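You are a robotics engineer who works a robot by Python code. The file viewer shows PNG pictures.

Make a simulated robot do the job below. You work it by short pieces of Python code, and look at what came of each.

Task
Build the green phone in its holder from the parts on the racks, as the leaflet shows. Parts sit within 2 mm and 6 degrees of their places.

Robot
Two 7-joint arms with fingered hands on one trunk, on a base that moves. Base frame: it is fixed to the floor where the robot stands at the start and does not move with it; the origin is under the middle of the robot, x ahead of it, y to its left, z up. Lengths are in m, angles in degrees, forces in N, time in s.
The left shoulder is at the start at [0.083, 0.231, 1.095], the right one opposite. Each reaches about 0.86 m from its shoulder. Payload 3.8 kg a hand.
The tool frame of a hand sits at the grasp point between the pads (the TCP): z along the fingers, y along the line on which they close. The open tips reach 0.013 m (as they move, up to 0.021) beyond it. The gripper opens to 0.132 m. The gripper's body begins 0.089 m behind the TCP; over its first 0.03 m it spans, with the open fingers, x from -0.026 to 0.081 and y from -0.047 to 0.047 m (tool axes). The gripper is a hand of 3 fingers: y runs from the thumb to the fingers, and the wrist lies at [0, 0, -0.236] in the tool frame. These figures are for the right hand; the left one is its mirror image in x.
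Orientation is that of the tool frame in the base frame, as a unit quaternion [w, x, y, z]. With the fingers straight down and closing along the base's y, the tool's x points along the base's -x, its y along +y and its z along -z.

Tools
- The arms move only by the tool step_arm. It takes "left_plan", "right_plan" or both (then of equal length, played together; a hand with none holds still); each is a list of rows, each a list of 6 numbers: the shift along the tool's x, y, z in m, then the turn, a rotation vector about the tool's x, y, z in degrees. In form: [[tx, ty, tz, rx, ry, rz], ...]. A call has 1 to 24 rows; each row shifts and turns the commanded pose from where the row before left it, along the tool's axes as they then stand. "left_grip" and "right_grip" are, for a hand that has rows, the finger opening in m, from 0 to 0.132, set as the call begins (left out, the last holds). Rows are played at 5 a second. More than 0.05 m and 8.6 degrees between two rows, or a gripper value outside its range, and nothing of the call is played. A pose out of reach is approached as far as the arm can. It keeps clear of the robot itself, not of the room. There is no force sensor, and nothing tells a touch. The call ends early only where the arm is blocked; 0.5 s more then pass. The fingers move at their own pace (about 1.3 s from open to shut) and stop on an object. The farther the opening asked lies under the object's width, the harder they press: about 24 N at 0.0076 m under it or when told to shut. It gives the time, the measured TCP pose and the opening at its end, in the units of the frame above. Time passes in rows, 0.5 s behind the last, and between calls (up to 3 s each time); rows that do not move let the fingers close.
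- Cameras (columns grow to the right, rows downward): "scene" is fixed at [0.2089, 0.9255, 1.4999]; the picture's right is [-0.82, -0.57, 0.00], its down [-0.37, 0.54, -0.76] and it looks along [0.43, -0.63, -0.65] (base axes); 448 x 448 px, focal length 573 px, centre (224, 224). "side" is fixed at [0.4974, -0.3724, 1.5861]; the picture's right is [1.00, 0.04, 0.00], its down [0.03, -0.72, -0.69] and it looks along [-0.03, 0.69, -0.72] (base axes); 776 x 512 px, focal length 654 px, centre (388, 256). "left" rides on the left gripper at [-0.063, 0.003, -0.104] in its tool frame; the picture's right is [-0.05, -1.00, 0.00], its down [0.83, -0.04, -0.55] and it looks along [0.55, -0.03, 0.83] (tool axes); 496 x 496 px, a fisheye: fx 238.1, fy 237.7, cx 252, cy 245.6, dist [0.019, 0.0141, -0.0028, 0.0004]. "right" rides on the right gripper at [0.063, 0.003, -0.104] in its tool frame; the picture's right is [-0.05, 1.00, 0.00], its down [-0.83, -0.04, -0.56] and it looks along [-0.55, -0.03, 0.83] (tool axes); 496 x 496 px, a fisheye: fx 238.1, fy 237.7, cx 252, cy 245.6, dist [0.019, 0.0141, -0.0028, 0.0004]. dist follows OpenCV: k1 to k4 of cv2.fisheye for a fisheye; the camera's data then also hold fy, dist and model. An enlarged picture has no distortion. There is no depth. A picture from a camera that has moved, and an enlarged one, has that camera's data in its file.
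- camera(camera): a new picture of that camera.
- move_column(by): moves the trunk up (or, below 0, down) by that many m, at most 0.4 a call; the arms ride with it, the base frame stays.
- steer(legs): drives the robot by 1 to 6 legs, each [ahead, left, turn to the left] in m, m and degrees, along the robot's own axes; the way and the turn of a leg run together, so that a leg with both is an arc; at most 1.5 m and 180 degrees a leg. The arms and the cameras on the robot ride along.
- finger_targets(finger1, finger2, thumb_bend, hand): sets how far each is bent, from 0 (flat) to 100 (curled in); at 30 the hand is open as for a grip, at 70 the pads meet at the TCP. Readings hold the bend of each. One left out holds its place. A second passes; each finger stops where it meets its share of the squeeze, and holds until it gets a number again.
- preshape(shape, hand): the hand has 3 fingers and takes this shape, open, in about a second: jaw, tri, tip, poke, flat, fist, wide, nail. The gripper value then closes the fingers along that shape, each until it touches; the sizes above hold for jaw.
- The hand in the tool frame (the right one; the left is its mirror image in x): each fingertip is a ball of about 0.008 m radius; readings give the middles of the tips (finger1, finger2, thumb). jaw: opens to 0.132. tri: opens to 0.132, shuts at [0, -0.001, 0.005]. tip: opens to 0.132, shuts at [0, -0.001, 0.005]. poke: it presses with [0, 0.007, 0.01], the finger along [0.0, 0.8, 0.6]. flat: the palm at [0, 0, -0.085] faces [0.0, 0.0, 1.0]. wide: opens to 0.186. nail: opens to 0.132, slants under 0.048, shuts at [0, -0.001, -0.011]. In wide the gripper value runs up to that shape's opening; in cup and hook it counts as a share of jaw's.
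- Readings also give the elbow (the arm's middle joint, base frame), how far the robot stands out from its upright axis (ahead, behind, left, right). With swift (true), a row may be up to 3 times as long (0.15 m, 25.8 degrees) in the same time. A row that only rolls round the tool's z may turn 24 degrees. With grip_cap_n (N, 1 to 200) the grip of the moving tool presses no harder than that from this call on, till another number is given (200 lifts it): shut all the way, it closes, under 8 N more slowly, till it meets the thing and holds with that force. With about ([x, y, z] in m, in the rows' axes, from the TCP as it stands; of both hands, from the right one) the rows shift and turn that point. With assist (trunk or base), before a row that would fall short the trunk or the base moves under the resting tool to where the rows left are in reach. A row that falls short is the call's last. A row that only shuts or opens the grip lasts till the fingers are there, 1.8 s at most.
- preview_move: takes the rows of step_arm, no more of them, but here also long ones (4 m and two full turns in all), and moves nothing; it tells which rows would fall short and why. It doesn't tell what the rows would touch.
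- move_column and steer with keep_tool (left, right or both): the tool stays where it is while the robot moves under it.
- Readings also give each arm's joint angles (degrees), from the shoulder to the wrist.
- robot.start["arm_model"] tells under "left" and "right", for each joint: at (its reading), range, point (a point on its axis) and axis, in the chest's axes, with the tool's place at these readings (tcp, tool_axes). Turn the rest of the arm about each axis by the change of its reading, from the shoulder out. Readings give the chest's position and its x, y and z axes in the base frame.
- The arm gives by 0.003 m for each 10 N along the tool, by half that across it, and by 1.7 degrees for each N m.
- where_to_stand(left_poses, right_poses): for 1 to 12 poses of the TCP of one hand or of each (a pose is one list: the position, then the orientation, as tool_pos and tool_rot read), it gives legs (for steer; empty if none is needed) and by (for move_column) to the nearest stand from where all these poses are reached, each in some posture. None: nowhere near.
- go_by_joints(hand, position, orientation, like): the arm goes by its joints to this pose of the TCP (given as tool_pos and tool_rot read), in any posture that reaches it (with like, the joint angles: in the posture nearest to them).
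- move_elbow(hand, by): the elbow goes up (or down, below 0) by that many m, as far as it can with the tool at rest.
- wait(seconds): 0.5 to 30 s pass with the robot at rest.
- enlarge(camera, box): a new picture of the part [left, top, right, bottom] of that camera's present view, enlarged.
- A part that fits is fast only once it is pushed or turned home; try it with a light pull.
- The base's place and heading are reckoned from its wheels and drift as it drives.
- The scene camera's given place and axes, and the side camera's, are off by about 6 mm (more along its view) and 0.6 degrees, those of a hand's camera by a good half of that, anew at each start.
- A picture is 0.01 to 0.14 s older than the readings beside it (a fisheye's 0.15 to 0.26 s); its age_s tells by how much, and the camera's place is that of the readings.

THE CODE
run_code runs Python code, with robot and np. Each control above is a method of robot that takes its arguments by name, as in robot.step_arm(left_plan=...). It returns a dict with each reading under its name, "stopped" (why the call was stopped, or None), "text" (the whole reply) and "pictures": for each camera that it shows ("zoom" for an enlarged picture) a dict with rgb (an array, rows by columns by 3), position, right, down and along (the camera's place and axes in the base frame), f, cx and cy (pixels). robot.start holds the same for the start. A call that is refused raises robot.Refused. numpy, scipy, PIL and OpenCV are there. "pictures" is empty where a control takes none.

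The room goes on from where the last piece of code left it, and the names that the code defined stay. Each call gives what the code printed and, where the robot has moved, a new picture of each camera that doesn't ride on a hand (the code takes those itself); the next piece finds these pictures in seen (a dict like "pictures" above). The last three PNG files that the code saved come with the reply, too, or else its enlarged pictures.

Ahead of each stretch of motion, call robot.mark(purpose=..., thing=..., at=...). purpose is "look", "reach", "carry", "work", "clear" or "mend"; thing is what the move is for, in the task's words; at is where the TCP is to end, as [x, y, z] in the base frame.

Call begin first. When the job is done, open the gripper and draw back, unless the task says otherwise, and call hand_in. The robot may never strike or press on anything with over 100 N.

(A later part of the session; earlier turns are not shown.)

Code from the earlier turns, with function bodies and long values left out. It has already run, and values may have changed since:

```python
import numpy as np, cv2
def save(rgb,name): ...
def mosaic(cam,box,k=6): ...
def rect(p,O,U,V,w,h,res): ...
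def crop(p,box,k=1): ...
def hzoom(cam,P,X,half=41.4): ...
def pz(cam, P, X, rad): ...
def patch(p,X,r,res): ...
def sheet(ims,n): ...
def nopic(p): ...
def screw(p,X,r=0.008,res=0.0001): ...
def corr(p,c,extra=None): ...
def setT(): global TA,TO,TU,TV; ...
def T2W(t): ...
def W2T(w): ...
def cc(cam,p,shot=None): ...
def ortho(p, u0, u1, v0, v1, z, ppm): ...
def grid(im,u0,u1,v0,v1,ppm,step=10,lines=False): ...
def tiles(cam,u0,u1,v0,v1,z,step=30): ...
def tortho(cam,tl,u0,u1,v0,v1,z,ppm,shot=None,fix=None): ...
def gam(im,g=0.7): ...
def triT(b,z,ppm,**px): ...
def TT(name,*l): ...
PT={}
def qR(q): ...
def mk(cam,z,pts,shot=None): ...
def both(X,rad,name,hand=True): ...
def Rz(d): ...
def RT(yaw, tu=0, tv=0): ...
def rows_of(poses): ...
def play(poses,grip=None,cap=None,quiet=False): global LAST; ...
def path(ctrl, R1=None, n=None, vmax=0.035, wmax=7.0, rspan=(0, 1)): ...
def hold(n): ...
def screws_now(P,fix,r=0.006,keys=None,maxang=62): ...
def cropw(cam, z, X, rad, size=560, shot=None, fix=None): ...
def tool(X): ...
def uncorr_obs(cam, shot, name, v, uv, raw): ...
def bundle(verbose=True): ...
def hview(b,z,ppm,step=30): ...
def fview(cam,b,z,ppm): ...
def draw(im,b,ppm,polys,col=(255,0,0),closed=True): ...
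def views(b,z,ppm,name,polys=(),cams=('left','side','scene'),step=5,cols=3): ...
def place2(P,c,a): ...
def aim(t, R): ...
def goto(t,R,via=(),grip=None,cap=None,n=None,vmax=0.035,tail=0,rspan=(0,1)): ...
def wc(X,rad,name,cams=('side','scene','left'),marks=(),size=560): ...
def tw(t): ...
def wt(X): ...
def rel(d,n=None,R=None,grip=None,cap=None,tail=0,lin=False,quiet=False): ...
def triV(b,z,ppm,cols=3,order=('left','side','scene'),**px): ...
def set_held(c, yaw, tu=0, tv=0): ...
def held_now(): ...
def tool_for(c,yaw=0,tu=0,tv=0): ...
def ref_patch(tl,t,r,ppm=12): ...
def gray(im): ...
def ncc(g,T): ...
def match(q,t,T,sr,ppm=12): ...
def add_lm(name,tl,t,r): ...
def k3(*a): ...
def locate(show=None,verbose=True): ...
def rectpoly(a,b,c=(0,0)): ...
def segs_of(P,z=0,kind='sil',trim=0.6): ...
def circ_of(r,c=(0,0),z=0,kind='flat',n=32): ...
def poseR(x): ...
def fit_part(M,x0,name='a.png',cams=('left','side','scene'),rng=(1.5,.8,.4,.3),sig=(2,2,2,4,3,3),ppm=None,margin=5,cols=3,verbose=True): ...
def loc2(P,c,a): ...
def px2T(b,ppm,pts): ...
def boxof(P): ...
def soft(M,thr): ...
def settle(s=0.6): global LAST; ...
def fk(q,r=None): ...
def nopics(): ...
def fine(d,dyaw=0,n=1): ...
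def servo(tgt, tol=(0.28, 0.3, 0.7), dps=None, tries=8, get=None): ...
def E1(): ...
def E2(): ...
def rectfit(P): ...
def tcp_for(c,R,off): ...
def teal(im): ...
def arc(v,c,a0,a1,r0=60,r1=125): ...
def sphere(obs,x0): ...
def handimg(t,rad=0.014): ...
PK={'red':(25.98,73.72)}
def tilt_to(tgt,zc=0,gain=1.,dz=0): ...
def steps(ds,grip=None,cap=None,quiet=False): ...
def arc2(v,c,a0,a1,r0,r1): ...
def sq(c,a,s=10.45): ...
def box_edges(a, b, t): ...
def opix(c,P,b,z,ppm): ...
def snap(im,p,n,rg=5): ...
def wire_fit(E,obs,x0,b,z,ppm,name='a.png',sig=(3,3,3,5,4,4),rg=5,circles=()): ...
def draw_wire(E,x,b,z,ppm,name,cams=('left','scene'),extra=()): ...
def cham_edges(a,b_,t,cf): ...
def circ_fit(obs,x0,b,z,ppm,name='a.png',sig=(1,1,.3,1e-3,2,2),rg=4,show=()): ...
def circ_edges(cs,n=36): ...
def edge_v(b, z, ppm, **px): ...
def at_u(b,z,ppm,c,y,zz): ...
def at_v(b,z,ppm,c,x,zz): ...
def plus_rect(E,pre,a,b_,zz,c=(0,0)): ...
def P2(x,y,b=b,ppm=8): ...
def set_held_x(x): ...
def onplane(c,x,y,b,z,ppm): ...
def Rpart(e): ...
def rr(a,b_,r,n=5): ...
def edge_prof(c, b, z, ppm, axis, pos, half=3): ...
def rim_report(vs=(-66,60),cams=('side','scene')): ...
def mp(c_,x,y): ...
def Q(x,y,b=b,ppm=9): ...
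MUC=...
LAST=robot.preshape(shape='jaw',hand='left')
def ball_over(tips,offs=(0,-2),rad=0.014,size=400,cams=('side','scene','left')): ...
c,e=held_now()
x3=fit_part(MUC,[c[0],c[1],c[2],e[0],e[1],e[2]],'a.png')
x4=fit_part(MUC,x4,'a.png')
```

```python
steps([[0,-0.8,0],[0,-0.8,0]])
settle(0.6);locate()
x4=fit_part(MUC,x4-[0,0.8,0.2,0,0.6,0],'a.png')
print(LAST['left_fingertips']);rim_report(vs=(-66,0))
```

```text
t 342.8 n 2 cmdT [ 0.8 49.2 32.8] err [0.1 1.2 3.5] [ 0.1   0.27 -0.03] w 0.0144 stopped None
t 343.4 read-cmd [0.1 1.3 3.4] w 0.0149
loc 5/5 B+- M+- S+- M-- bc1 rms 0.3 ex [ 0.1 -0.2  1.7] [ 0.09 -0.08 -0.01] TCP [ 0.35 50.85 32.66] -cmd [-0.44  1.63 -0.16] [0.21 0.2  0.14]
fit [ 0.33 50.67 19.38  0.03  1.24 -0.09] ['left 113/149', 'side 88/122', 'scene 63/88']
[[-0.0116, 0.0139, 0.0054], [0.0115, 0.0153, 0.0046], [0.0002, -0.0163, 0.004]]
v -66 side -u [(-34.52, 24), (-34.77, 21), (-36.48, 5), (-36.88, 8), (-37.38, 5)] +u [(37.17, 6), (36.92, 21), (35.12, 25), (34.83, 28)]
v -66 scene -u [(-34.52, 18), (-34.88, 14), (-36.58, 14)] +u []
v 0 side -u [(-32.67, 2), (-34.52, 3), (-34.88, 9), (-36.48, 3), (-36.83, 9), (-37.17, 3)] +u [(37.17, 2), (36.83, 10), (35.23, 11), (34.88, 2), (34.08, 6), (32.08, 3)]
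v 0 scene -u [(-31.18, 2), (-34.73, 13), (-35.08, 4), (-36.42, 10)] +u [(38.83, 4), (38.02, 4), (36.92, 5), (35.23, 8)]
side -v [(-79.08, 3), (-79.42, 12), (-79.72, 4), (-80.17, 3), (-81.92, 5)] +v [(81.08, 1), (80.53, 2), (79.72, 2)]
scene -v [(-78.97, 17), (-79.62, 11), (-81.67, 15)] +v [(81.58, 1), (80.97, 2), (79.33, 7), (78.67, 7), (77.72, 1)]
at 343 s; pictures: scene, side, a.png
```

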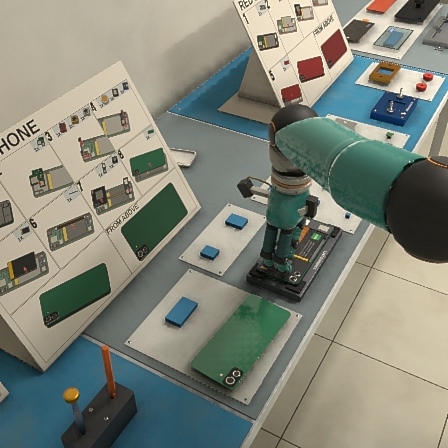

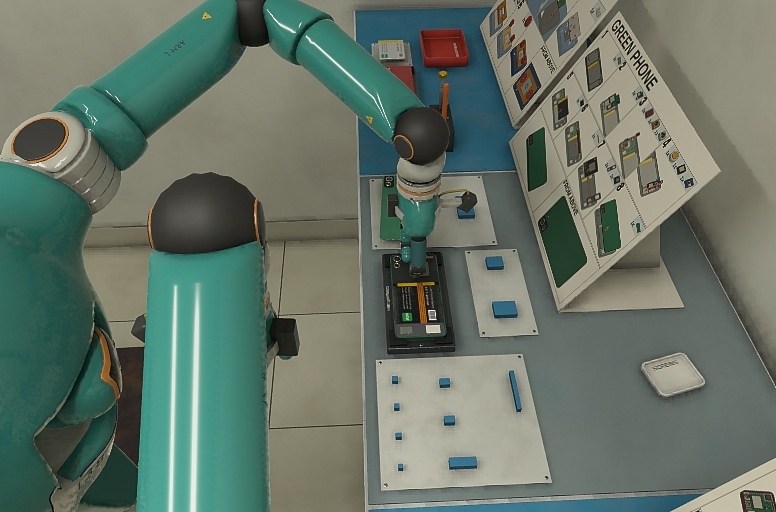

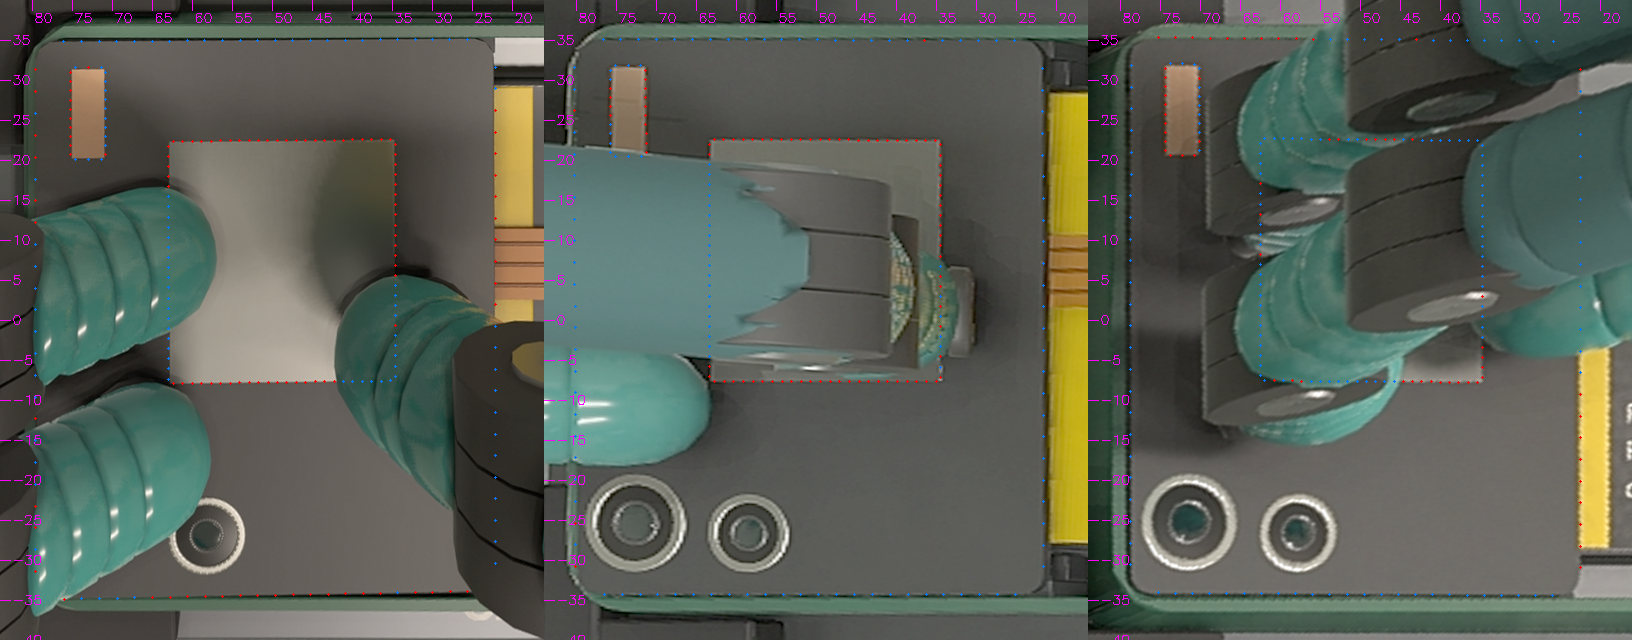

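```python
steps([[-0.1,-0.7,0],[-0.1,-0.6,0]])
settle(0.6);locate()
x4=fit_part(MUC,x4-[0,0.6,0.2,0,0.6,0],'a.png')
print(LAST['left_fingertips']);rim_report(vs=(-66,0))
```

```text
t 344.1 n 2 cmdT [ 0.6 47.9 32.8] err [0.3 2.3 3.9] [0.33 0.16 0.08] w 0.0141 stopped None
t 344.7 read-cmd [0.3 2.3 3.8] w 0.0146
loc 6/6 B+- M+- S+- M-- bc0 bc1 rms 0.3 ex [1.1 0.1 2.2] [-0.05 -0.06  0.02] TCP [ 0.36 50.53 33.1 ] -cmd [-0.23  2.62  0.28] [0.41 0.21 0.22]
fit [ 0.3  50.68 19.37  0.09  1.23 -0.13] ['left 107/151', 'side 96/134', 'scene 69/99']
[[-0.0123, 0.0145, 0.005], [0.0126, 0.0145, 0.0057], [0.0002, -0.0163, 0.004]]
v -66 side -u [(-34.52, 23), (-34.83, 20), (-36.48, 5), (-36.88, 7), (-37.38, 5)] +u [(37.23, 6), (36.92, 20), (35.12, 23), (34.83, 27)]
v -66 scene -u [(-34.52, 18), (-34.88, 14), (-36.58, 14)] +u []
v 0 side -u [(-32.67, 2), (-34.52, 3), (-34.88, 9), (-36.83, 7), (-37.17, 3)] +u [(36.83, 10), (36.42, 2), (35.17, 11), (34.88, 2), (34.08, 6), (32.08, 3)]
v 0 scene -u [(-34.77, 13), (-35.12, 4), (-36.48, 10)] +u [(38.62, 4), (37.88, 4), (36.92, 5), (35.17, 9)]
side -v [(-79.08, 3), (-79.42, 12), (-79.72, 4), (-80.17, 3), (-81.92, 5)] +v [(80.58, 1), (80.08, 2), (79.33, 2)]
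scene -v [(-79.03, 17), (-79.62, 12), (-81.62, 15)] +v [(80.97, 2), (79.33, 7), (78.67, 7), (76.83, 1)]
at 345 s; pictures: scene, side, a.png
```

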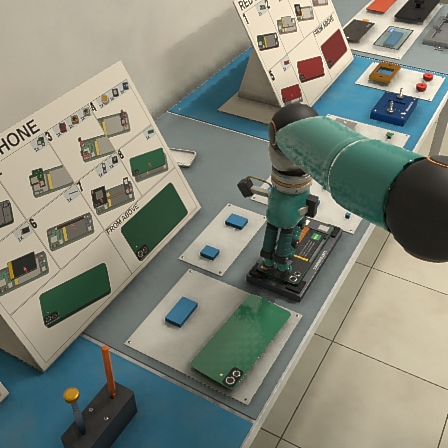

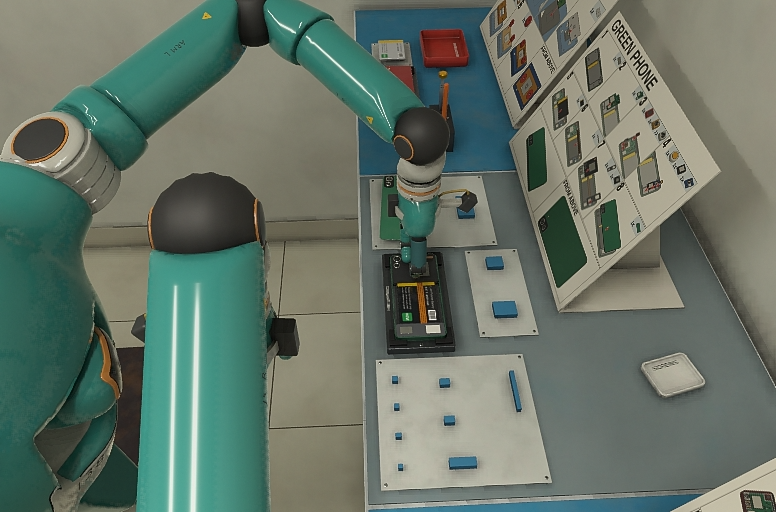

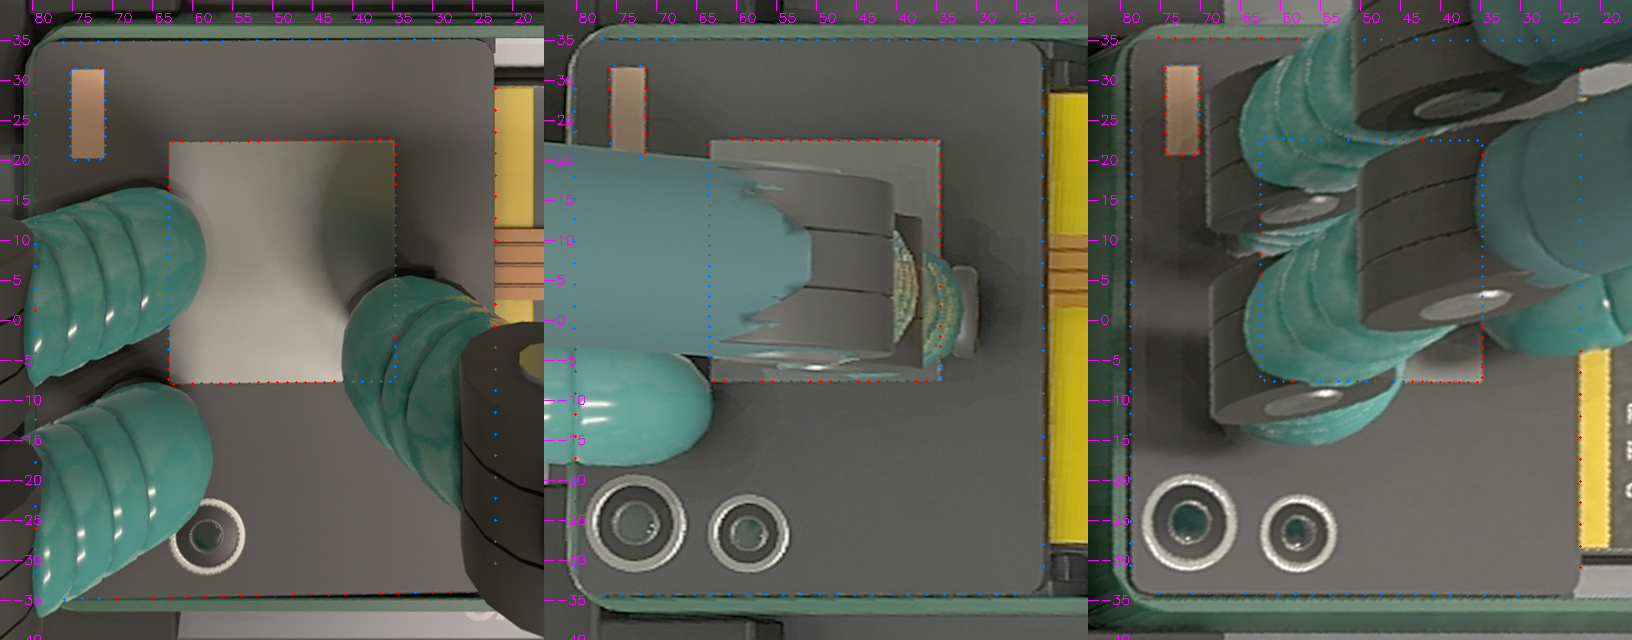

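```python
r1=wc(T2W(np.array([-31,22,18.])),0.009,None,size=420)['im']
r2=wc(T2W(np.array([31,22,18.])),0.009,None,size=420)['im']
r3=wc(T2W(np.array([7,22,18.])),0.009,None,size=420)['im']
save(np.vstack([r1,r2,r3]),'a.png')
r1=wc(T2W(np.array([-33,78,19.])),0.008,None,size=520)['im']
r2=wc(T2W(np.array([33,78,19.])),0.008,None,size=520)['im']
save(np.vstack([r1,r2]),'b.png')
```

```text
at 345 s; pictures: a.png, b.png
```

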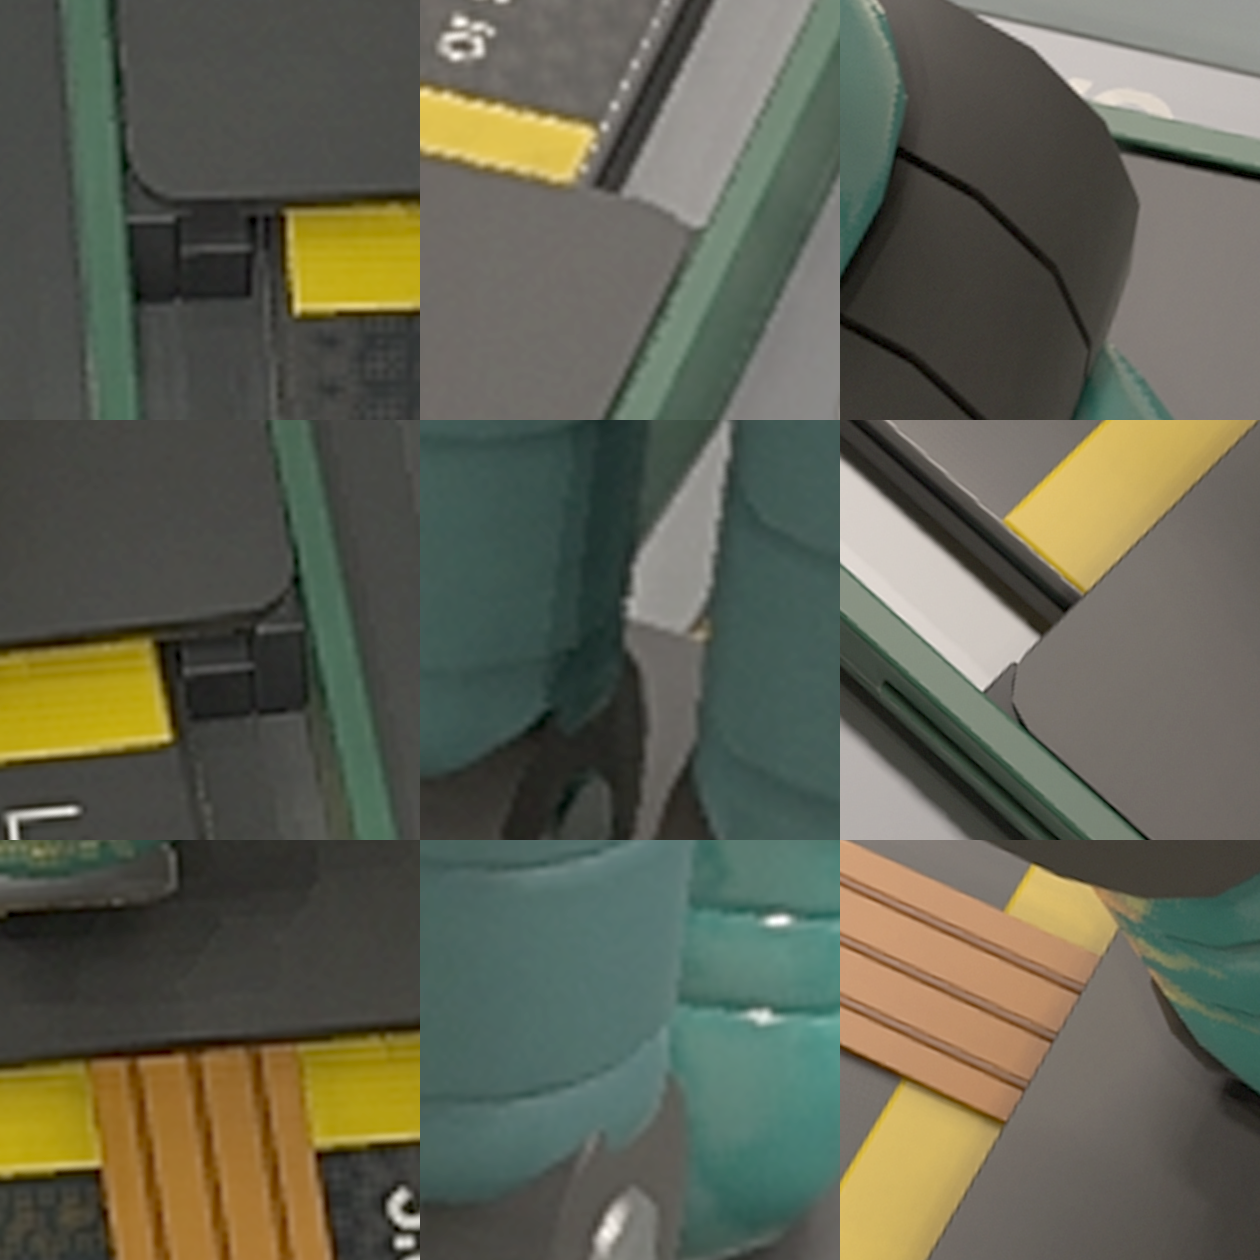

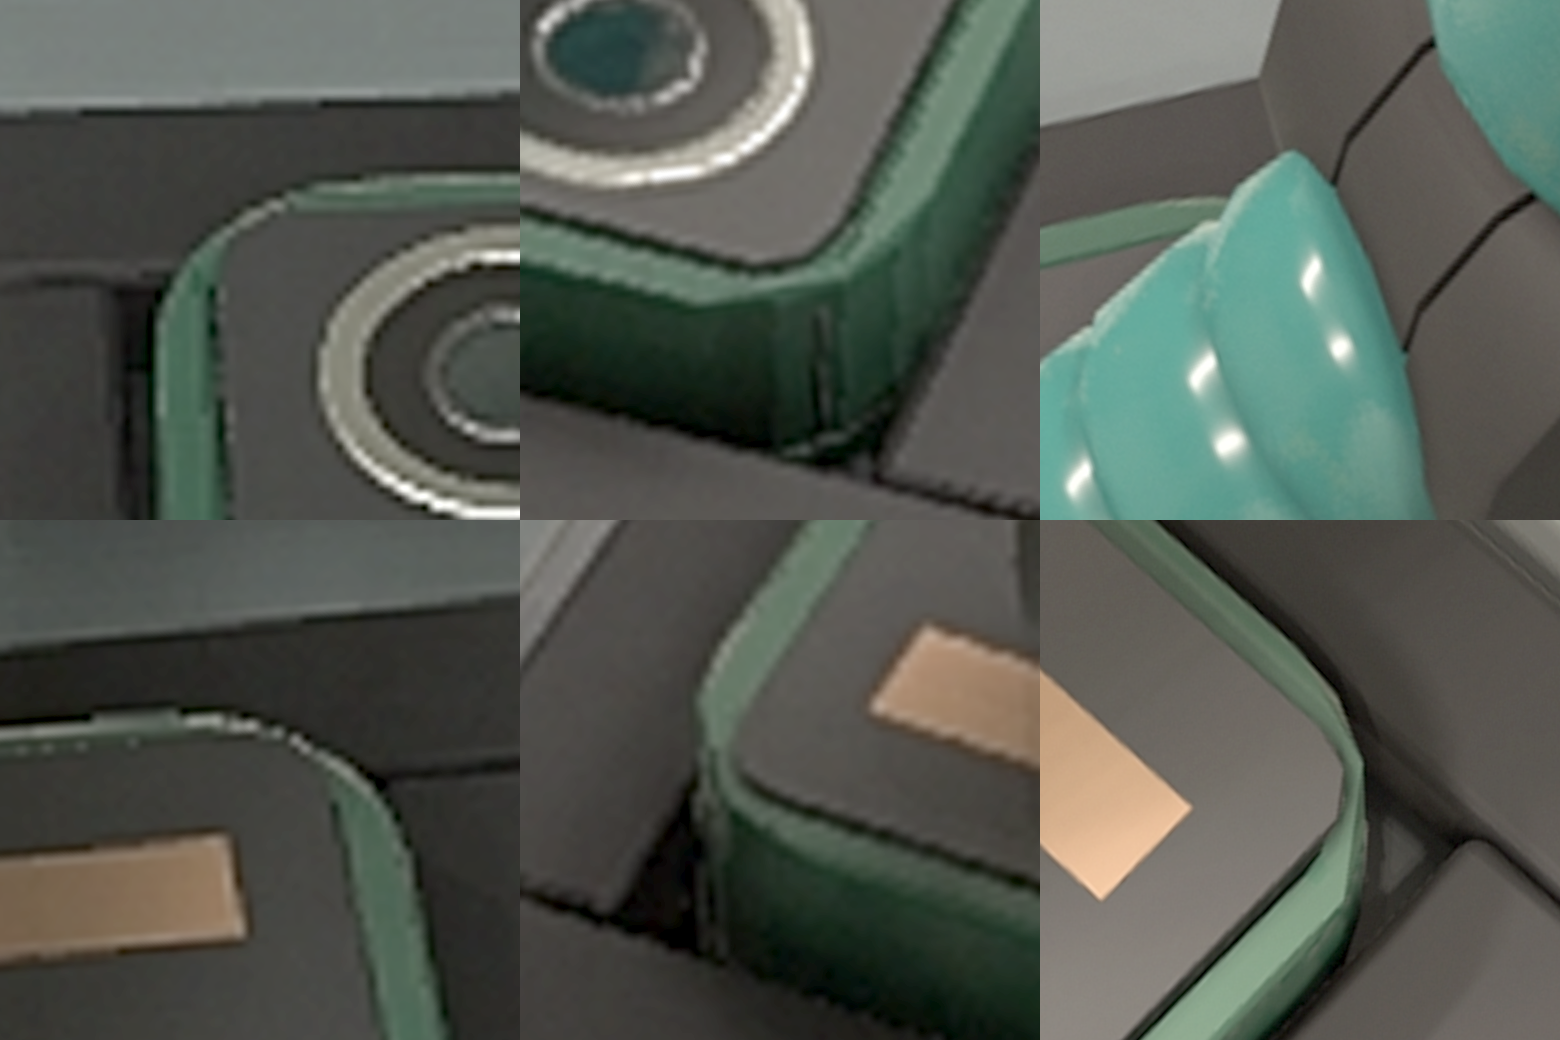

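```python
steps([[0,-0.5,0],[0,-0.5,0]],cap=20)
settle(0.6);locate()
x4=fit_part(MUC,x4-[0,0.6,0.2,0,0.6,0],'a.png',rng=(2,1.2,.8,.4,.3))
print(LAST['left_fingertips']);rim_report(vs=(-66,0))
```

```text
t 345.3 n 2 cmdT [ 0.6 46.9 32.8] err [0.7 2.3 2.6] [0.33 0.28 0.2 ] w 0.0157 stopped None
t 345.9 read-cmd [0.7 2.3 2.6] w 0.0149
loc 5/5 B+- M+- S+- M-- bc1 rms 0.2 ex [-0.1 -0.6  1.2] [ 0.04 -0.04  0.01] TCP [ 0.18 49.2  32.83] -cmd [-0.41  2.28  0.02] [ 0.36 -0.01  0.26]
fit [ 0.19 50.67 19.33  0.1   1.15 -0.18] ['left 119/148', 'side 90/123', 'scene 72/102']
[[-0.0123, 0.0145, 0.005], [0.0121, 0.0161, 0.0037], [0.0002, -0.0163, 0.004]]
v -66 side -u [(-34.58, 25), (-34.88, 24), (-36.52, 6), (-36.92, 6)] +u [(37.17, 6), (36.83, 19), (35.08, 24), (34.77, 27)]
v -66 scene -u [(-34.58, 17), (-34.92, 13), (-36.62, 14)] +u []
v 0 side -u [(-32.77, 2), (-34.52, 3), (-34.98, 8), (-35.38, 1), (-36.58, 3), (-36.92, 9), (-37.27, 3)] +u [(37.08, 2), (36.73, 9), (35.08, 10), (34.77, 2), (34.02, 6), (32.73, 2), (31.98, 3)]
v 0 scene -u [(-34.83, 13), (-35.17, 4), (-36.52, 9), (-38.88, 2)] +u [(38.02, 4), (37.42, 3), (36.58, 4), (35.08, 11)]
side -v [(-79.08, 3), (-79.42, 11), (-79.72, 3), (-80.22, 3), (-81.97, 5)] +v [(84.17, 2), (78.78, 2), (77.92, 1)]
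scene -v [(-79.03, 17), (-79.67, 12), (-81.62, 15)] +v [(80.97, 2), (79.28, 7), (78.62, 7)]
at 346 s; pictures: scene, side, a.png
```

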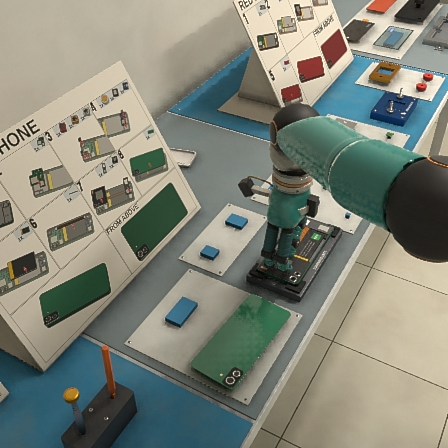

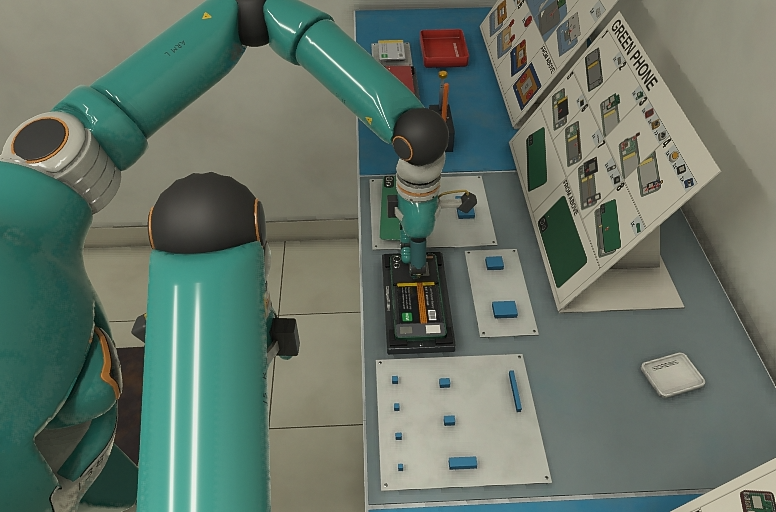

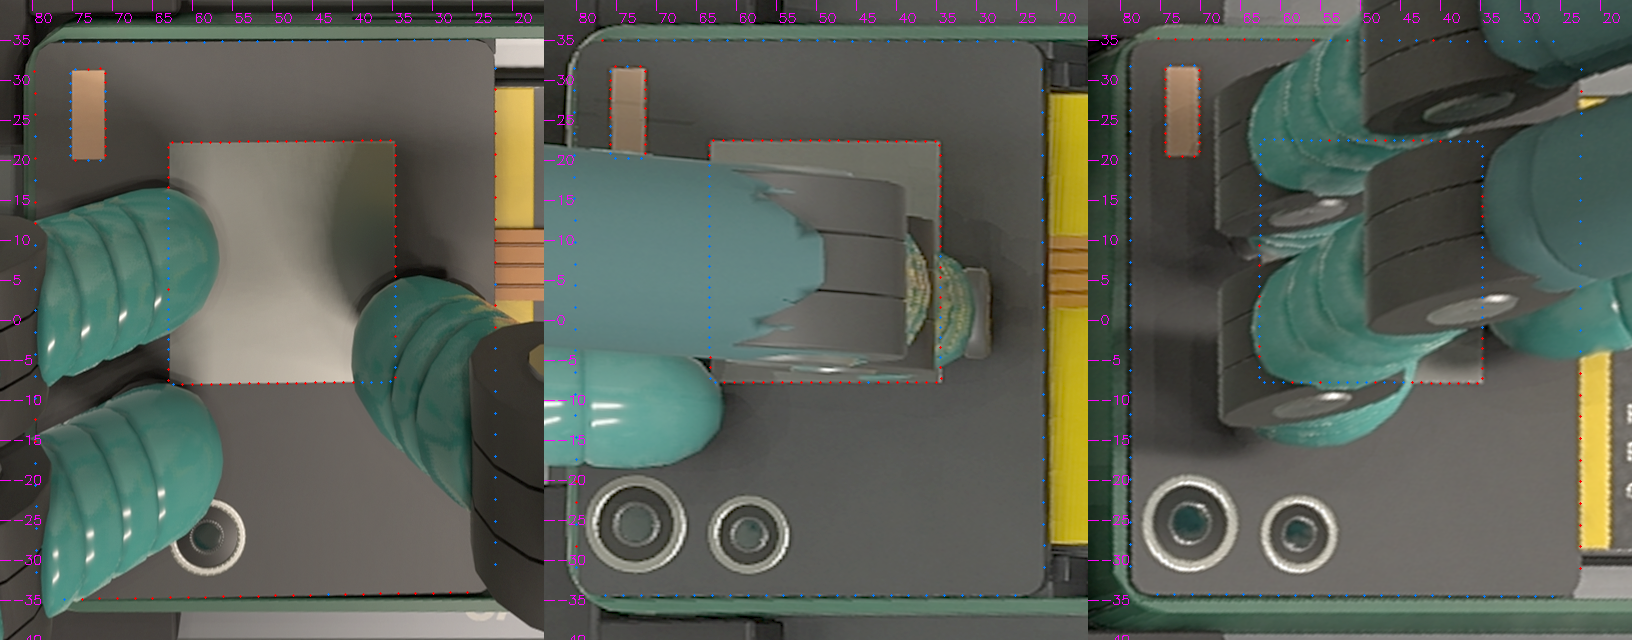

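```python
steps([[0,0.2,-1.0],[0,0.2,-1.0],[0,0.1,-1.0]])
settle(0.6);locate()
x4=fit_part(MUC,x4-[0,0.2,0.2,0,0.6,0],'a.png',rng=(1.5,.8,.4,.3))
print(LAST['left_fingertips']);rim_report(vs=(-66,0))
```

```text
t 346.6 n 3 cmdT [ 0.6 47.4 29.8] err [0.9 1.9 5.5] [0.33 0.28 0.2 ] w 0.0149 stopped None
t 347.2 read-cmd [0.9 1.8 5.5] w 0.0148
loc 5/5 B+- M+- S+- M-- bc1 rms 0.2 ex [-0.1 -0.6  1.1] [ 0.03 -0.05  0.02] TCP [ 0.24 49.25 32.74] -cmd [-0.35  1.83  2.93] [ 0.31 -0.    0.22]
fit [ 0.26 50.6  19.3   0.01  1.09 -0.07] ['left 108/143', 'side 91/123', 'scene 60/100']
[[-0.0123, 0.0145, 0.005], [0.0121, 0.0161, 0.0037], [0.0002, -0.0163, 0.004]]
v -66 side -u [(-34.52, 23), (-34.83, 21), (-36.88, 9), (-37.38, 5)] +u [(37.17, 6), (36.88, 20), (35.08, 22), (34.77, 26)]
v -66 scene -u [(-34.52, 18), (-34.88, 15), (-36.58, 14)] +u []
v 0 side -u [(-32.73, 2), (-34.52, 3), (-34.92, 8), (-36.52, 4), (-36.88, 11), (-37.17, 3)] +u [(37.12, 2), (36.77, 9), (35.17, 11), (34.83, 2), (34.08, 6), (32.02, 3)]
v 0 scene -u [(-31.18, 3), (-34.77, 13), (-35.12, 3), (-36.48, 9)] +u [(38.17, 4), (37.33, 3), (36.62, 3), (35.12, 11)]
side -v [(-79.08, 3), (-79.42, 11), (-79.72, 4), (-80.22, 3), (-81.97, 5)] +v [(84.88, 1), (84.12, 2), (79.12, 1), (78.67, 2), (77.88, 2)]
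scene -v [(-79.03, 17), (-79.62, 12), (-81.62, 15)] +v [(81.03, 3), (79.22, 8), (78.67, 8)]
at 347 s; pictures: scene, side, a.png
```

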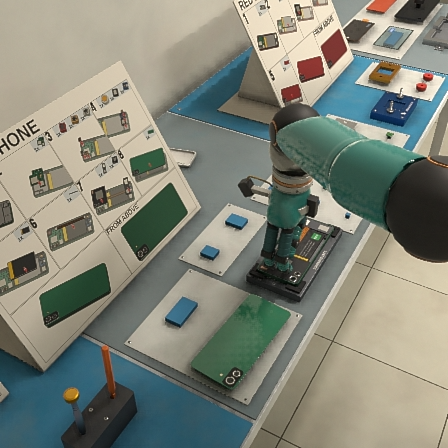

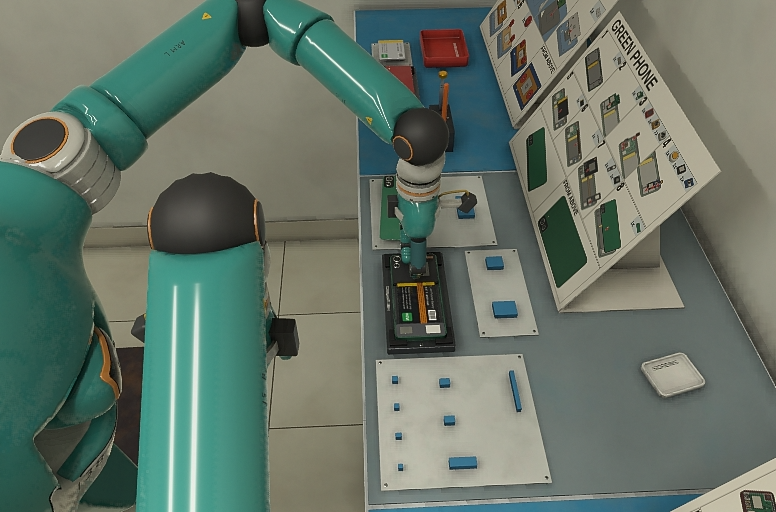

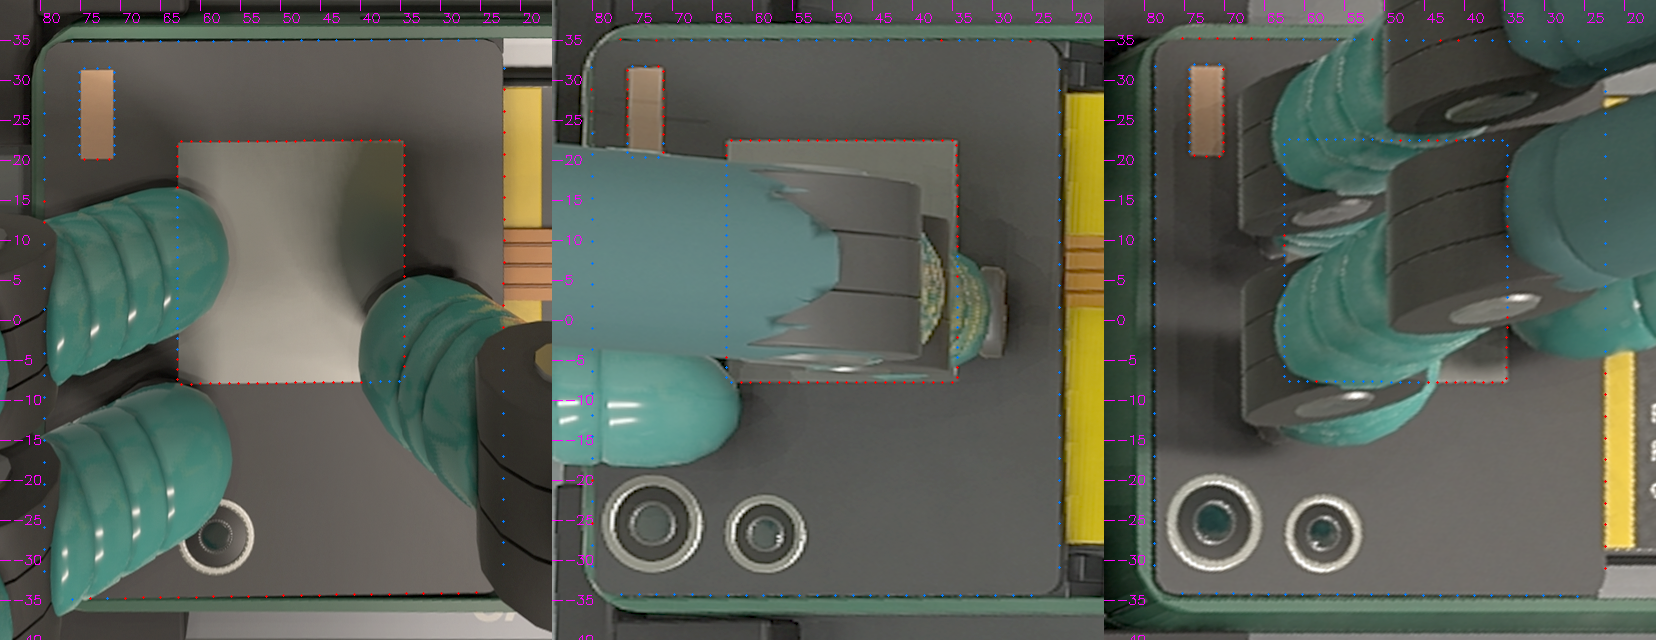

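```python
print('PK',PK);print('PT',PT)
import os,glob
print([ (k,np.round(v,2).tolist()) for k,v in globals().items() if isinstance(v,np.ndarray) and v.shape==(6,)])
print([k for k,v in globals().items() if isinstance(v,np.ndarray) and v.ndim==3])
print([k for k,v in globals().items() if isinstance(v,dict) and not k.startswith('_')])
print(os.getcwd(),glob.glob('*'))
```

```text
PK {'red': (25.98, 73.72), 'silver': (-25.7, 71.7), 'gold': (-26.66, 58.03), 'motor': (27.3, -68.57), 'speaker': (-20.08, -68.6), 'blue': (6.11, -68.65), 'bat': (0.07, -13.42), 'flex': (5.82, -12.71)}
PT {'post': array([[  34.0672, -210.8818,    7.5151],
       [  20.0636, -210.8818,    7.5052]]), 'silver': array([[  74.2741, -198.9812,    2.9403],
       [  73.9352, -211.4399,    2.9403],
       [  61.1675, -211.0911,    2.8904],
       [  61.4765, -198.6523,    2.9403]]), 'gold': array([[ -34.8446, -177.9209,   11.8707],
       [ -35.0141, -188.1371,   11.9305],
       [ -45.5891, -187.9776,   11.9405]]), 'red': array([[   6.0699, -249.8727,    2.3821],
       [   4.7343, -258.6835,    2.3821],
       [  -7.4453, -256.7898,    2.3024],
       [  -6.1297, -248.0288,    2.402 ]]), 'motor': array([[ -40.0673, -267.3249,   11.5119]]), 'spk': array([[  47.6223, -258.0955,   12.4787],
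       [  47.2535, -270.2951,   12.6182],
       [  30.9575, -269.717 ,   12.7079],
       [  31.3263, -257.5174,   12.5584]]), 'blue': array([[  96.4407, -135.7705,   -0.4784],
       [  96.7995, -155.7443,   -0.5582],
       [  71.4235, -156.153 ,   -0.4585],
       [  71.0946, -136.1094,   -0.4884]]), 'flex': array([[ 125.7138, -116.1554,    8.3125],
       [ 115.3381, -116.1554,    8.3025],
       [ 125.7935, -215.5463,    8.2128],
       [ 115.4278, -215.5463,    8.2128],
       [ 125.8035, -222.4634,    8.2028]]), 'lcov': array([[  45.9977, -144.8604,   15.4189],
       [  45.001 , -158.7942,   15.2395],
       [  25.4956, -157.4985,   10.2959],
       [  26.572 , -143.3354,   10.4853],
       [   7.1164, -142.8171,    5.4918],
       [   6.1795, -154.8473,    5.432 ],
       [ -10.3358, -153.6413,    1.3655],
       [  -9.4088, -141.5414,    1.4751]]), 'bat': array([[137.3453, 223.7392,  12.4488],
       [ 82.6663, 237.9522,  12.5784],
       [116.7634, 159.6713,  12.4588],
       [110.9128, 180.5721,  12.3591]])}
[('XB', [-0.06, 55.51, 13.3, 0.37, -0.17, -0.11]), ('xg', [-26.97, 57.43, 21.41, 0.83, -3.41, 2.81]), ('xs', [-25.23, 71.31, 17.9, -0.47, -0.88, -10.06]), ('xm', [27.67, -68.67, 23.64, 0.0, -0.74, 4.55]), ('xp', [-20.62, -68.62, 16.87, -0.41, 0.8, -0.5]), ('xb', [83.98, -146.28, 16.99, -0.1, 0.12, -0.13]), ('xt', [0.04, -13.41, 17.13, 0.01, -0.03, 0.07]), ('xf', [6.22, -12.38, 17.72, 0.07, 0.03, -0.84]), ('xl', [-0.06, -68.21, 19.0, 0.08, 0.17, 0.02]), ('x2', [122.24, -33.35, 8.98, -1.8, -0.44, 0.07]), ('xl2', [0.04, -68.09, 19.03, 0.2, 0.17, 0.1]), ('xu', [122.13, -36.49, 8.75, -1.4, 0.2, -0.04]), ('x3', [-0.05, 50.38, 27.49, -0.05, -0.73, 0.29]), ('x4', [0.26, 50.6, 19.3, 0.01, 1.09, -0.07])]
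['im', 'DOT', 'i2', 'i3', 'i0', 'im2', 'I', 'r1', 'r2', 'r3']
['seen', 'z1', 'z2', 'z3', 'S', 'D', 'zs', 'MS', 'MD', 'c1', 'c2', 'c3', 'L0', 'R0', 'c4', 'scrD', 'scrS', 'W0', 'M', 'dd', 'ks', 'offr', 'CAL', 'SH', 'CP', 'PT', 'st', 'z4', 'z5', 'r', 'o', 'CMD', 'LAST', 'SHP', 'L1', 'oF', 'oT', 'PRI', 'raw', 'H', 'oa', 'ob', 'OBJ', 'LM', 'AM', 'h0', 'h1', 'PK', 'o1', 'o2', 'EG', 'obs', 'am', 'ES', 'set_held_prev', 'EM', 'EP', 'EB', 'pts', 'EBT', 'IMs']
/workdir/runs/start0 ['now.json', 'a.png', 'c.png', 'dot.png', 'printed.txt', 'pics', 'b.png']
at 347 s; pictures: none, as the robot has not moved
```

```python
import json,re
js=sorted(glob.glob('pics/*_zoom.json'),key=lambda s:int(re.findall(r'(\d+)_',s)[0]))
print(len(js));print(open(js[-1]).read()[:600])
rows=[]
for f in js:
    d=json.load(open(f));n=int(re.findall(r'(\d+)_',f)[0])
    p=np.array(d['position']);a=np.array(d['along']);z=T2W(np.array([0,0,16.]))[2]
    if a[2]>-0.1:continue
    X=W2T(p+a*(z-p[2])/a[2]);cam='side' if abs(p[2]-1.5861)<.01 and abs(p[0]-.4974)<.01 else 'scene' if abs(p[1]-.9255)<.01 else 'left'
    rows.append((n,cam,X,d['f']))
sel=[(n,c,X.round(0)[:2].tolist(),round(f)) for n,c,X,f in rows if c!='left' and abs(X[0])<50 and 45<X[1]<95]
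print(len(sel));print(sel[-140:])
```

```text
3933
{"position": [0.2089, 0.9255, 1.4999], "right": [-0.825, -0.5652, 0.0], "down": [-0.3685, 0.5379, -0.7582], "along": [0.4285, -0.6255, -0.6521], "f": 3442.7, "cx": -110.5, "cy": -100.9, "age_s": 0.129}
369
[(3634, 'side', [-34.0, 74.0], 3922), (3638, 'side', [-34.0, 74.0], 3923), (3667, 'side', [-34.0, 74.0], 3926), (3668, 'side', [-34.0, 74.0], 3922), (3699, 'side', [-34.0, 74.0], 3926), (3700, 'side', [-34.0, 74.0], 3926), (3731, 'side', [-34.0, 74.0], 3926), (3732, 'side', [-34.0, 74.0], 3923), (3763, 'side', [-34.0, 74.0], 3926), (3764, 'side', [-34.0, 74.0], 3926), (3769, 'side', [-34.0, 74.0], 3926), (3773, 'side', [-34.0, 74.0], 3923), (3801, 'side', [-34.0, 74.0], 3923), (3828, 'side', [-34.0, 74.0], 3923), (3858, 'side', [-34.0, 74.0], 3922), (3859, 'side', [-34.0, 74.0], 3926), (3864, 'side', [-34.0, 74.0], 3926), (3896, 'side', [-34.0, 74.0], 3926), (3897, 'side', [-34.0, 74.0], 3926), (3902, 'side', [-34.0, 74.0], 3926), (3903, 'side', [-34.0, 74.0], 3926), (3915, 'side', [-34.0, 74.0], 3926), (3916, 'side', [-34.0, 74.0], 3926), (3949, 'side', [-34.0, 74.0], 3926), (3950, 'side', [-34.0, 74.0], 3923), (4000, 'side', [-34.0, 74.0], 3922), (4001, 'side', [-34.0, 74.0], 3923), (4007, 'side', [-34.0, 74.0], 3926), (4009, 'side', [-34.0, 74.0], 3923), (4015, 'side', [-34.0, 74.0], 3926), (4017, 'side', [-34.0, 74.0], 3926), (4023, 'side', [-34.0, 74.0], 3922), (4025, 'side', [-34.0, 74.0], 3926), (4031, 'side', [-34.0, 74.0], 3926), (4032, 'side', [-34.0, 74.0], 3926), (4065, 'side', [-34.0, 74.0], 3926), (4066, 'side', [-34.0, 74.0], 3926), (4095, 'side', [-34.0, 74.0], 3926), (4096, 'side', [-34.0, 74.0], 3922), (4133, 'side', [-34.0, 74.0], 3922), (4134, 'side', [-34.0, 74.0], 3926), (4166, 'side', [-34.0, 74.0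], 3926), (4167, 'side', [-34.0, 74.0], 3926), (4180, 'side', [-34.0, 74.0], 3926), (4181, 'side', [-34.0, 74.0], 3922), (4182, 'side', [-34.0, 74.0], 3922), (4183, 'side', [-34.0, 74.0], 3922), (4191, 'side', [-34.0, 74.0], 3926), (4192, 'side', [-34.0, 74.0], 3922), (4193, 'side', [-34.0, 74.0], 3922), (4194, 'side', [-34.0, 74.0], 3922), (4233, 'side', [-34.0, 74.0], 3926), (4234, 'side', [-34.0, 74.0], 3926), (4235, 'side', [-34.0, 74.0], 3926), (4236, 'side', [-34.0, 74.0], 3922), (4295, 'side', [-34.0, 74.0], 3926), (4296, 'side', [-34.0, 74.0], 3922), (4297, 'side', [-34.0, 74.0], 3922), (4298, 'side', [-34.0, 74.0], 3926), (4336, 'side', [-34.0, 74.0], 3922), (4337, 'side', [-34.0, 74.0], 3926), (4338, 'side', [-34.0, 74.0], 3926), (4339, 'side', [-34.0, 74.0], 3926), (4356, 'side', [-34.0, 74.0], 3926), (4357, 'side', [-34.0, 74.0], 3926), (4358, 'side', [-34.0, 74.0], 3922), (4359, 'side', [-34.0, 74.0], 3926), (4385, 'side', [-34.0, 74.0], 3923), (4390, 'side', [-34.0, 74.0], 3926), (4396, 'side', [-34.0, 74.0], 3926), (4401, 'side', [-34.0, 74.0], 3922), (4434, 'side', [-34.0, 74.0], 3923), (4435, 'side', [-34.0, 74.0], 3926), (4436, 'side', [-34.0, 74.0], 3922), (4437, 'side', [-34.0, 74.0], 3926), (4471, 'side', [-34.0, 74.0], 3926), (4472, 'side', [-34.0, 74.0], 3926), (4477, 'side', [-34.0, 74.0], 3926), (4482, 'side', [-34.0, 74.0], 3926), (4487, 'side', [-34.0, 74.0], 3926), (4520, 'side', [-34.0, 74.0], 3922), (4521, 'side', [-34.0, 74.0], 3926), (4546, 'side', [-34.0, 74.0], 3926), (4580, 'side', [-34.0, 74.0], 3926), (4581, 'side', [-34.0, 74.0], 3926), (4586, 'side', [-34.0, 74.0], 3923), (4619, 'side', [-34.0, 74.0], 3926), (4620, 'side', [-34.0, 74.0], 3922), (4652, 'side', [-34.0, 74.0], 3926), (4653, 'side', [-34.0, 74.0], 3926), (4658, 'side',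 [-34.0, 74.0], 3926), (4660, 'side', [-34.0, 74.0], 3923), (4666, 'side', [-34.0, 74.0], 3926), (4668, 'side', [-34.0, 74.0], 3923), (4674, 'side', [-34.0, 74.0], 3922), (4676, 'side', [-34.0, 74.0], 3926), (4709, 'side', [-34.0, 74.0], 3922), (4710, 'side', [-34.0, 74.0], 3923), (4742, 'side', [-34.0, 74.0], 3922), (4743, 'side', [-34.0, 74.0], 3926), (4748, 'side', [-34.0, 74.0], 3922), (4781, 'side', [-34.0, 74.0], 3926), (4782, 'side', [-34.0, 74.0], 3923), (4814, 'side', [-34.0, 74.0], 3923), (4815, 'side', [-34.0, 74.0], 3923), (4820, 'side', [-34.0, 74.0], 3926), (4822, 'side', [-34.0, 74.0], 3923), (4828, 'side', [-34.0, 74.0], 3926), (4830, 'side', [-34.0, 74.0], 3923), (4836, 'side', [-34.0, 74.0], 3922), (4838, 'side', [-34.0, 74.0], 3926), (4872, 'side', [-34.0, 74.0], 3923), (4873, 'side', [-34.0, 74.0], 3922), (4878, 'side', [-34.0, 74.0], 3926), (4880, 'side', [-34.0, 74.0], 3923), (4886, 'side', [-34.0, 74.0], 3926), (4888, 'side', [-34.0, 74.0], 3923), (4894, 'side', [-34.0, 74.0], 3922), (4896, 'side', [-34.0, 74.0], 3926), (4903, 'side', [-34.0, 74.0], 3922), (4908, 'side', [-34.0, 74.0], 3922), (4913, 'side', [-34.0, 74.0], 3926), (4918, 'side', [-34.0, 74.0], 3923), (4923, 'side', [-34.0, 74.0], 3923), (4954, 'side', [-34.0, 74.0], 3923), (4955, 'side', [-34.0, 74.0], 3922), (4960, 'side', [-34.0, 74.0], 3926), (4962, 'side', [-34.0, 74.0], 3923), (4968, 'side', [-34.0, 74.0], 3926), (4970, 'side', [-34.0, 74.0], 3923), (4976, 'side', [-34.0, 74.0], 3922), (4978, 'side', [-34.0, 74.0], 3926), (5011, 'side', [-34.0, 74.0], 3926), (5012, 'side', [-34.0, 74.0], 3926), (5017, 'side', [-34.0, 74.0], 3926), (5019, 'side', [-34.0, 74.0], 3923), (5025, 'side', [-34.0, 74.0], 3926), (5027, 'side', [-34.0, 74.0], 3923), (5033, 'side', [-34.0, 74.0], 3922), (5035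, 'side', [-34.0, 74.0], 3926)]
at 347 s; pictures: none, as the robot has not moved
```

```python
from PIL import Image
def loadp(n,kind='zoom'):
    d=json.load(open('pics/%d_%s.json'%(n,kind)));P={k:(np.array(v) if isinstance(v,list) else v) for k,v in d.items()}
    P['rgb']=np.array(Image.open('pics/%d_%s.png'%(n,kind)).convert('RGB'));return P
rows=[]
for f in js:
    d=json.load(open(f));n=int(re.findall(r'(\d+)_',f)[0]);p=np.array(d['position'])
    cam='side' if abs(p[2]-1.5861)<.01 and abs(p[0]-.4974)<.01 else 'scene' if abs(p[1]-.9255)<.01 else 'left'
    W_,H_={'side':(776,512),'scene':(448,448),'left':(496,496)}[cam]
    a=np.array(d['along'])+np.array(d['right'])*(W_/2-d['cx'])/d['f']+np.array(d['down'])*(H_/2-d['cy'])/d['f']
    if a[2]>-0.1:continue
    z=T2W(np.array([0,0,16.]))[2];X=W2T(p+a*(z-p[2])/a[2]);rows.append((n,cam,X,d['f']))
for cam in ('scene','side','left'):
    sel=[(n,X.round(0)[:2].astype(int).tolist()) for n,c,X,f in rows if c==cam and abs(X[0])<42 and 50<X[1]<85 and 1500<n<4780]
    print(cam,len(sel),sel[-45:])
print(loadp(4000)['rgb'].shape)
```

```text
scene 62 [(1929, [21, 77]), (1966, [21, 77]), (2003, [21, 77]), (2041, [21, 82]), (2052, [-31, 75]), (2131, [-31, 74]), (2151, [-28, 64]), (2157, [-31, 60]), (2162, [-31, 60]), (2167, [-31, 60]), (2172, [-31, 60]), (2177, [-31, 60]), (2199, [-29, 66]), (2220, [-29, 65]), (2225, [-29, 65]), (2230, [-29, 65]), (2235, [-29, 65]), (2258, [-29, 65]), (2263, [-29, 65]), (2287, [-29, 65]), (2311, [-29, 65]), (2335, [-29, 65]), (2359, [-29, 65]), (2382, [-29, 65]), (2405, [-29, 65]), (2410, [-29, 65]), (2500, [-31, 76]), (2504, [-31, 76]), (2527, [-28, 77]), (2551, [-29, 79]), (2557, [-29, 79]), (2586, [-29, 79]), (2614, [-29, 79]), (2642, [-29, 79]), (2667, [-29, 79]), (2672, [-29, 79]), (2679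, [-29, 78]), (2705, [-24, 79]), (2731, [-24, 79]), (3636, [0, 51]), (4019, [-39, 65]), (4021, [31, 65]), (4745, [-24, 56]), (4746, [16, 56]), (4750, [-4, 58])]
side 51 [(1704, [31, 65]), (1735, [31, 65]), (1775, [31, 64]), (1812, [31, 64]), (1848, [31, 64]), (1854, [32, 64]), (1890, [31, 64]), (1927, [31, 64]), (1964, [31, 64]), (2001, [31, 64]), (2039, [32, 65]), (2050, [-21, 56]), (2129, [-21, 55]), (2155, [-23, 58]), (2160, [-23, 58]), (2165, [-23, 58]), (2170, [-23, 58]), (2175, [-23, 58]), (2197, [-19, 51]), (2498, [-21, 57]), (2502, [-21, 57]), (2525, [-19, 67]), (2549, [-19, 64]), (2555, [-19, 64]), (2560, [-19, 64]), (2581, [-19, 64]), (2584, [-19, 64]), (2609, [-19, 64]), (2612, [-19, 64]), (2640, [-19, 64]), (2665, [-19, 64]), (2670, [-19, 64]), (2677, [-19, 63]), (2703, [-14, 64]), (2729, [-14, 64]), (4015, [-29, 54]), (4017, [40, 54]), (4025, [0, 75]), (4619, [-14, 55]), (4620, [27, 55]), (4652, [-14, 52]), (4653, [26, 52]), (4676, [0, 75]), (4709, [-14, 52]), (4710, [26, 52])]
left 103 [(2610, [-22, 77]), (2616, [-22, 77]), (2617, [-22, 77]), (2618, [-22, 77]), (2638, [-22, 76]), (2663, [-21, 76]), (2668, [-21, 76]), (2674, [-21, 76]), (2675, [-21, 76]), (2680, [-21, 75]), (2700, [-25, 74]), (2701, [-8, 74]), (2726, [-26, 75]), (2727, [-9, 75]), (4610, [-35, 53]), (4611, [-36, 81]), (4613, [-3, 53]), (4614, [-3, 81]), (4616, [29, 53]), (4617, [30, 82]), (4643, [-34, 54]), (4644, [-34, 81]), (4646, [-2, 54]), (4647, [-2, 81]), (4649, [29, 54]), (4650, [30, 83]), (4700, [-34, 54]), (4701, [-34, 80]), (4703, [-2, 54]), (4704, [-2, 81]), (4706, [29, 54]), (4707, [30, 82]), (4733, [-27, 53]), (4734, [-27, 78]), (4736, [3, 53]), (4737, [3, 79]), (4739, [32, 53]), (4740, [33, 80]), (4751, [9, 57]), (4772, [-25, 53]), (4773, [-25, 78]), (4775, [4, 54]), (4776, [4,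 79]), (4778, [33, 54]), (4779, [33, 80])]
(512, 776, 3)
at 347 s; pictures: none, as the robot has not moved
```

```python
def L(n,h=520):
    im=gam(loadp(n)['rgb'],.6);return cv2.resize(im,(int(im.shape[1]*h/im.shape[0]),h),interpolation=cv2.INTER_CUBIC)
save(np.vstack([np.hstack([L(4015),L(4017)]),cv2.copyMakeBorder(np.hstack([L(4019),L(4021),L(2731)]),0,0,0,L(4015).shape[1]*2-1560,cv2.BORDER_CONSTANT)]),'a.png')
save(np.hstack([L(2726,600),L(2727,600),L(2041,600)]),'b.png')
```

```text
at 347 s; pictures: a.png, b.png
```

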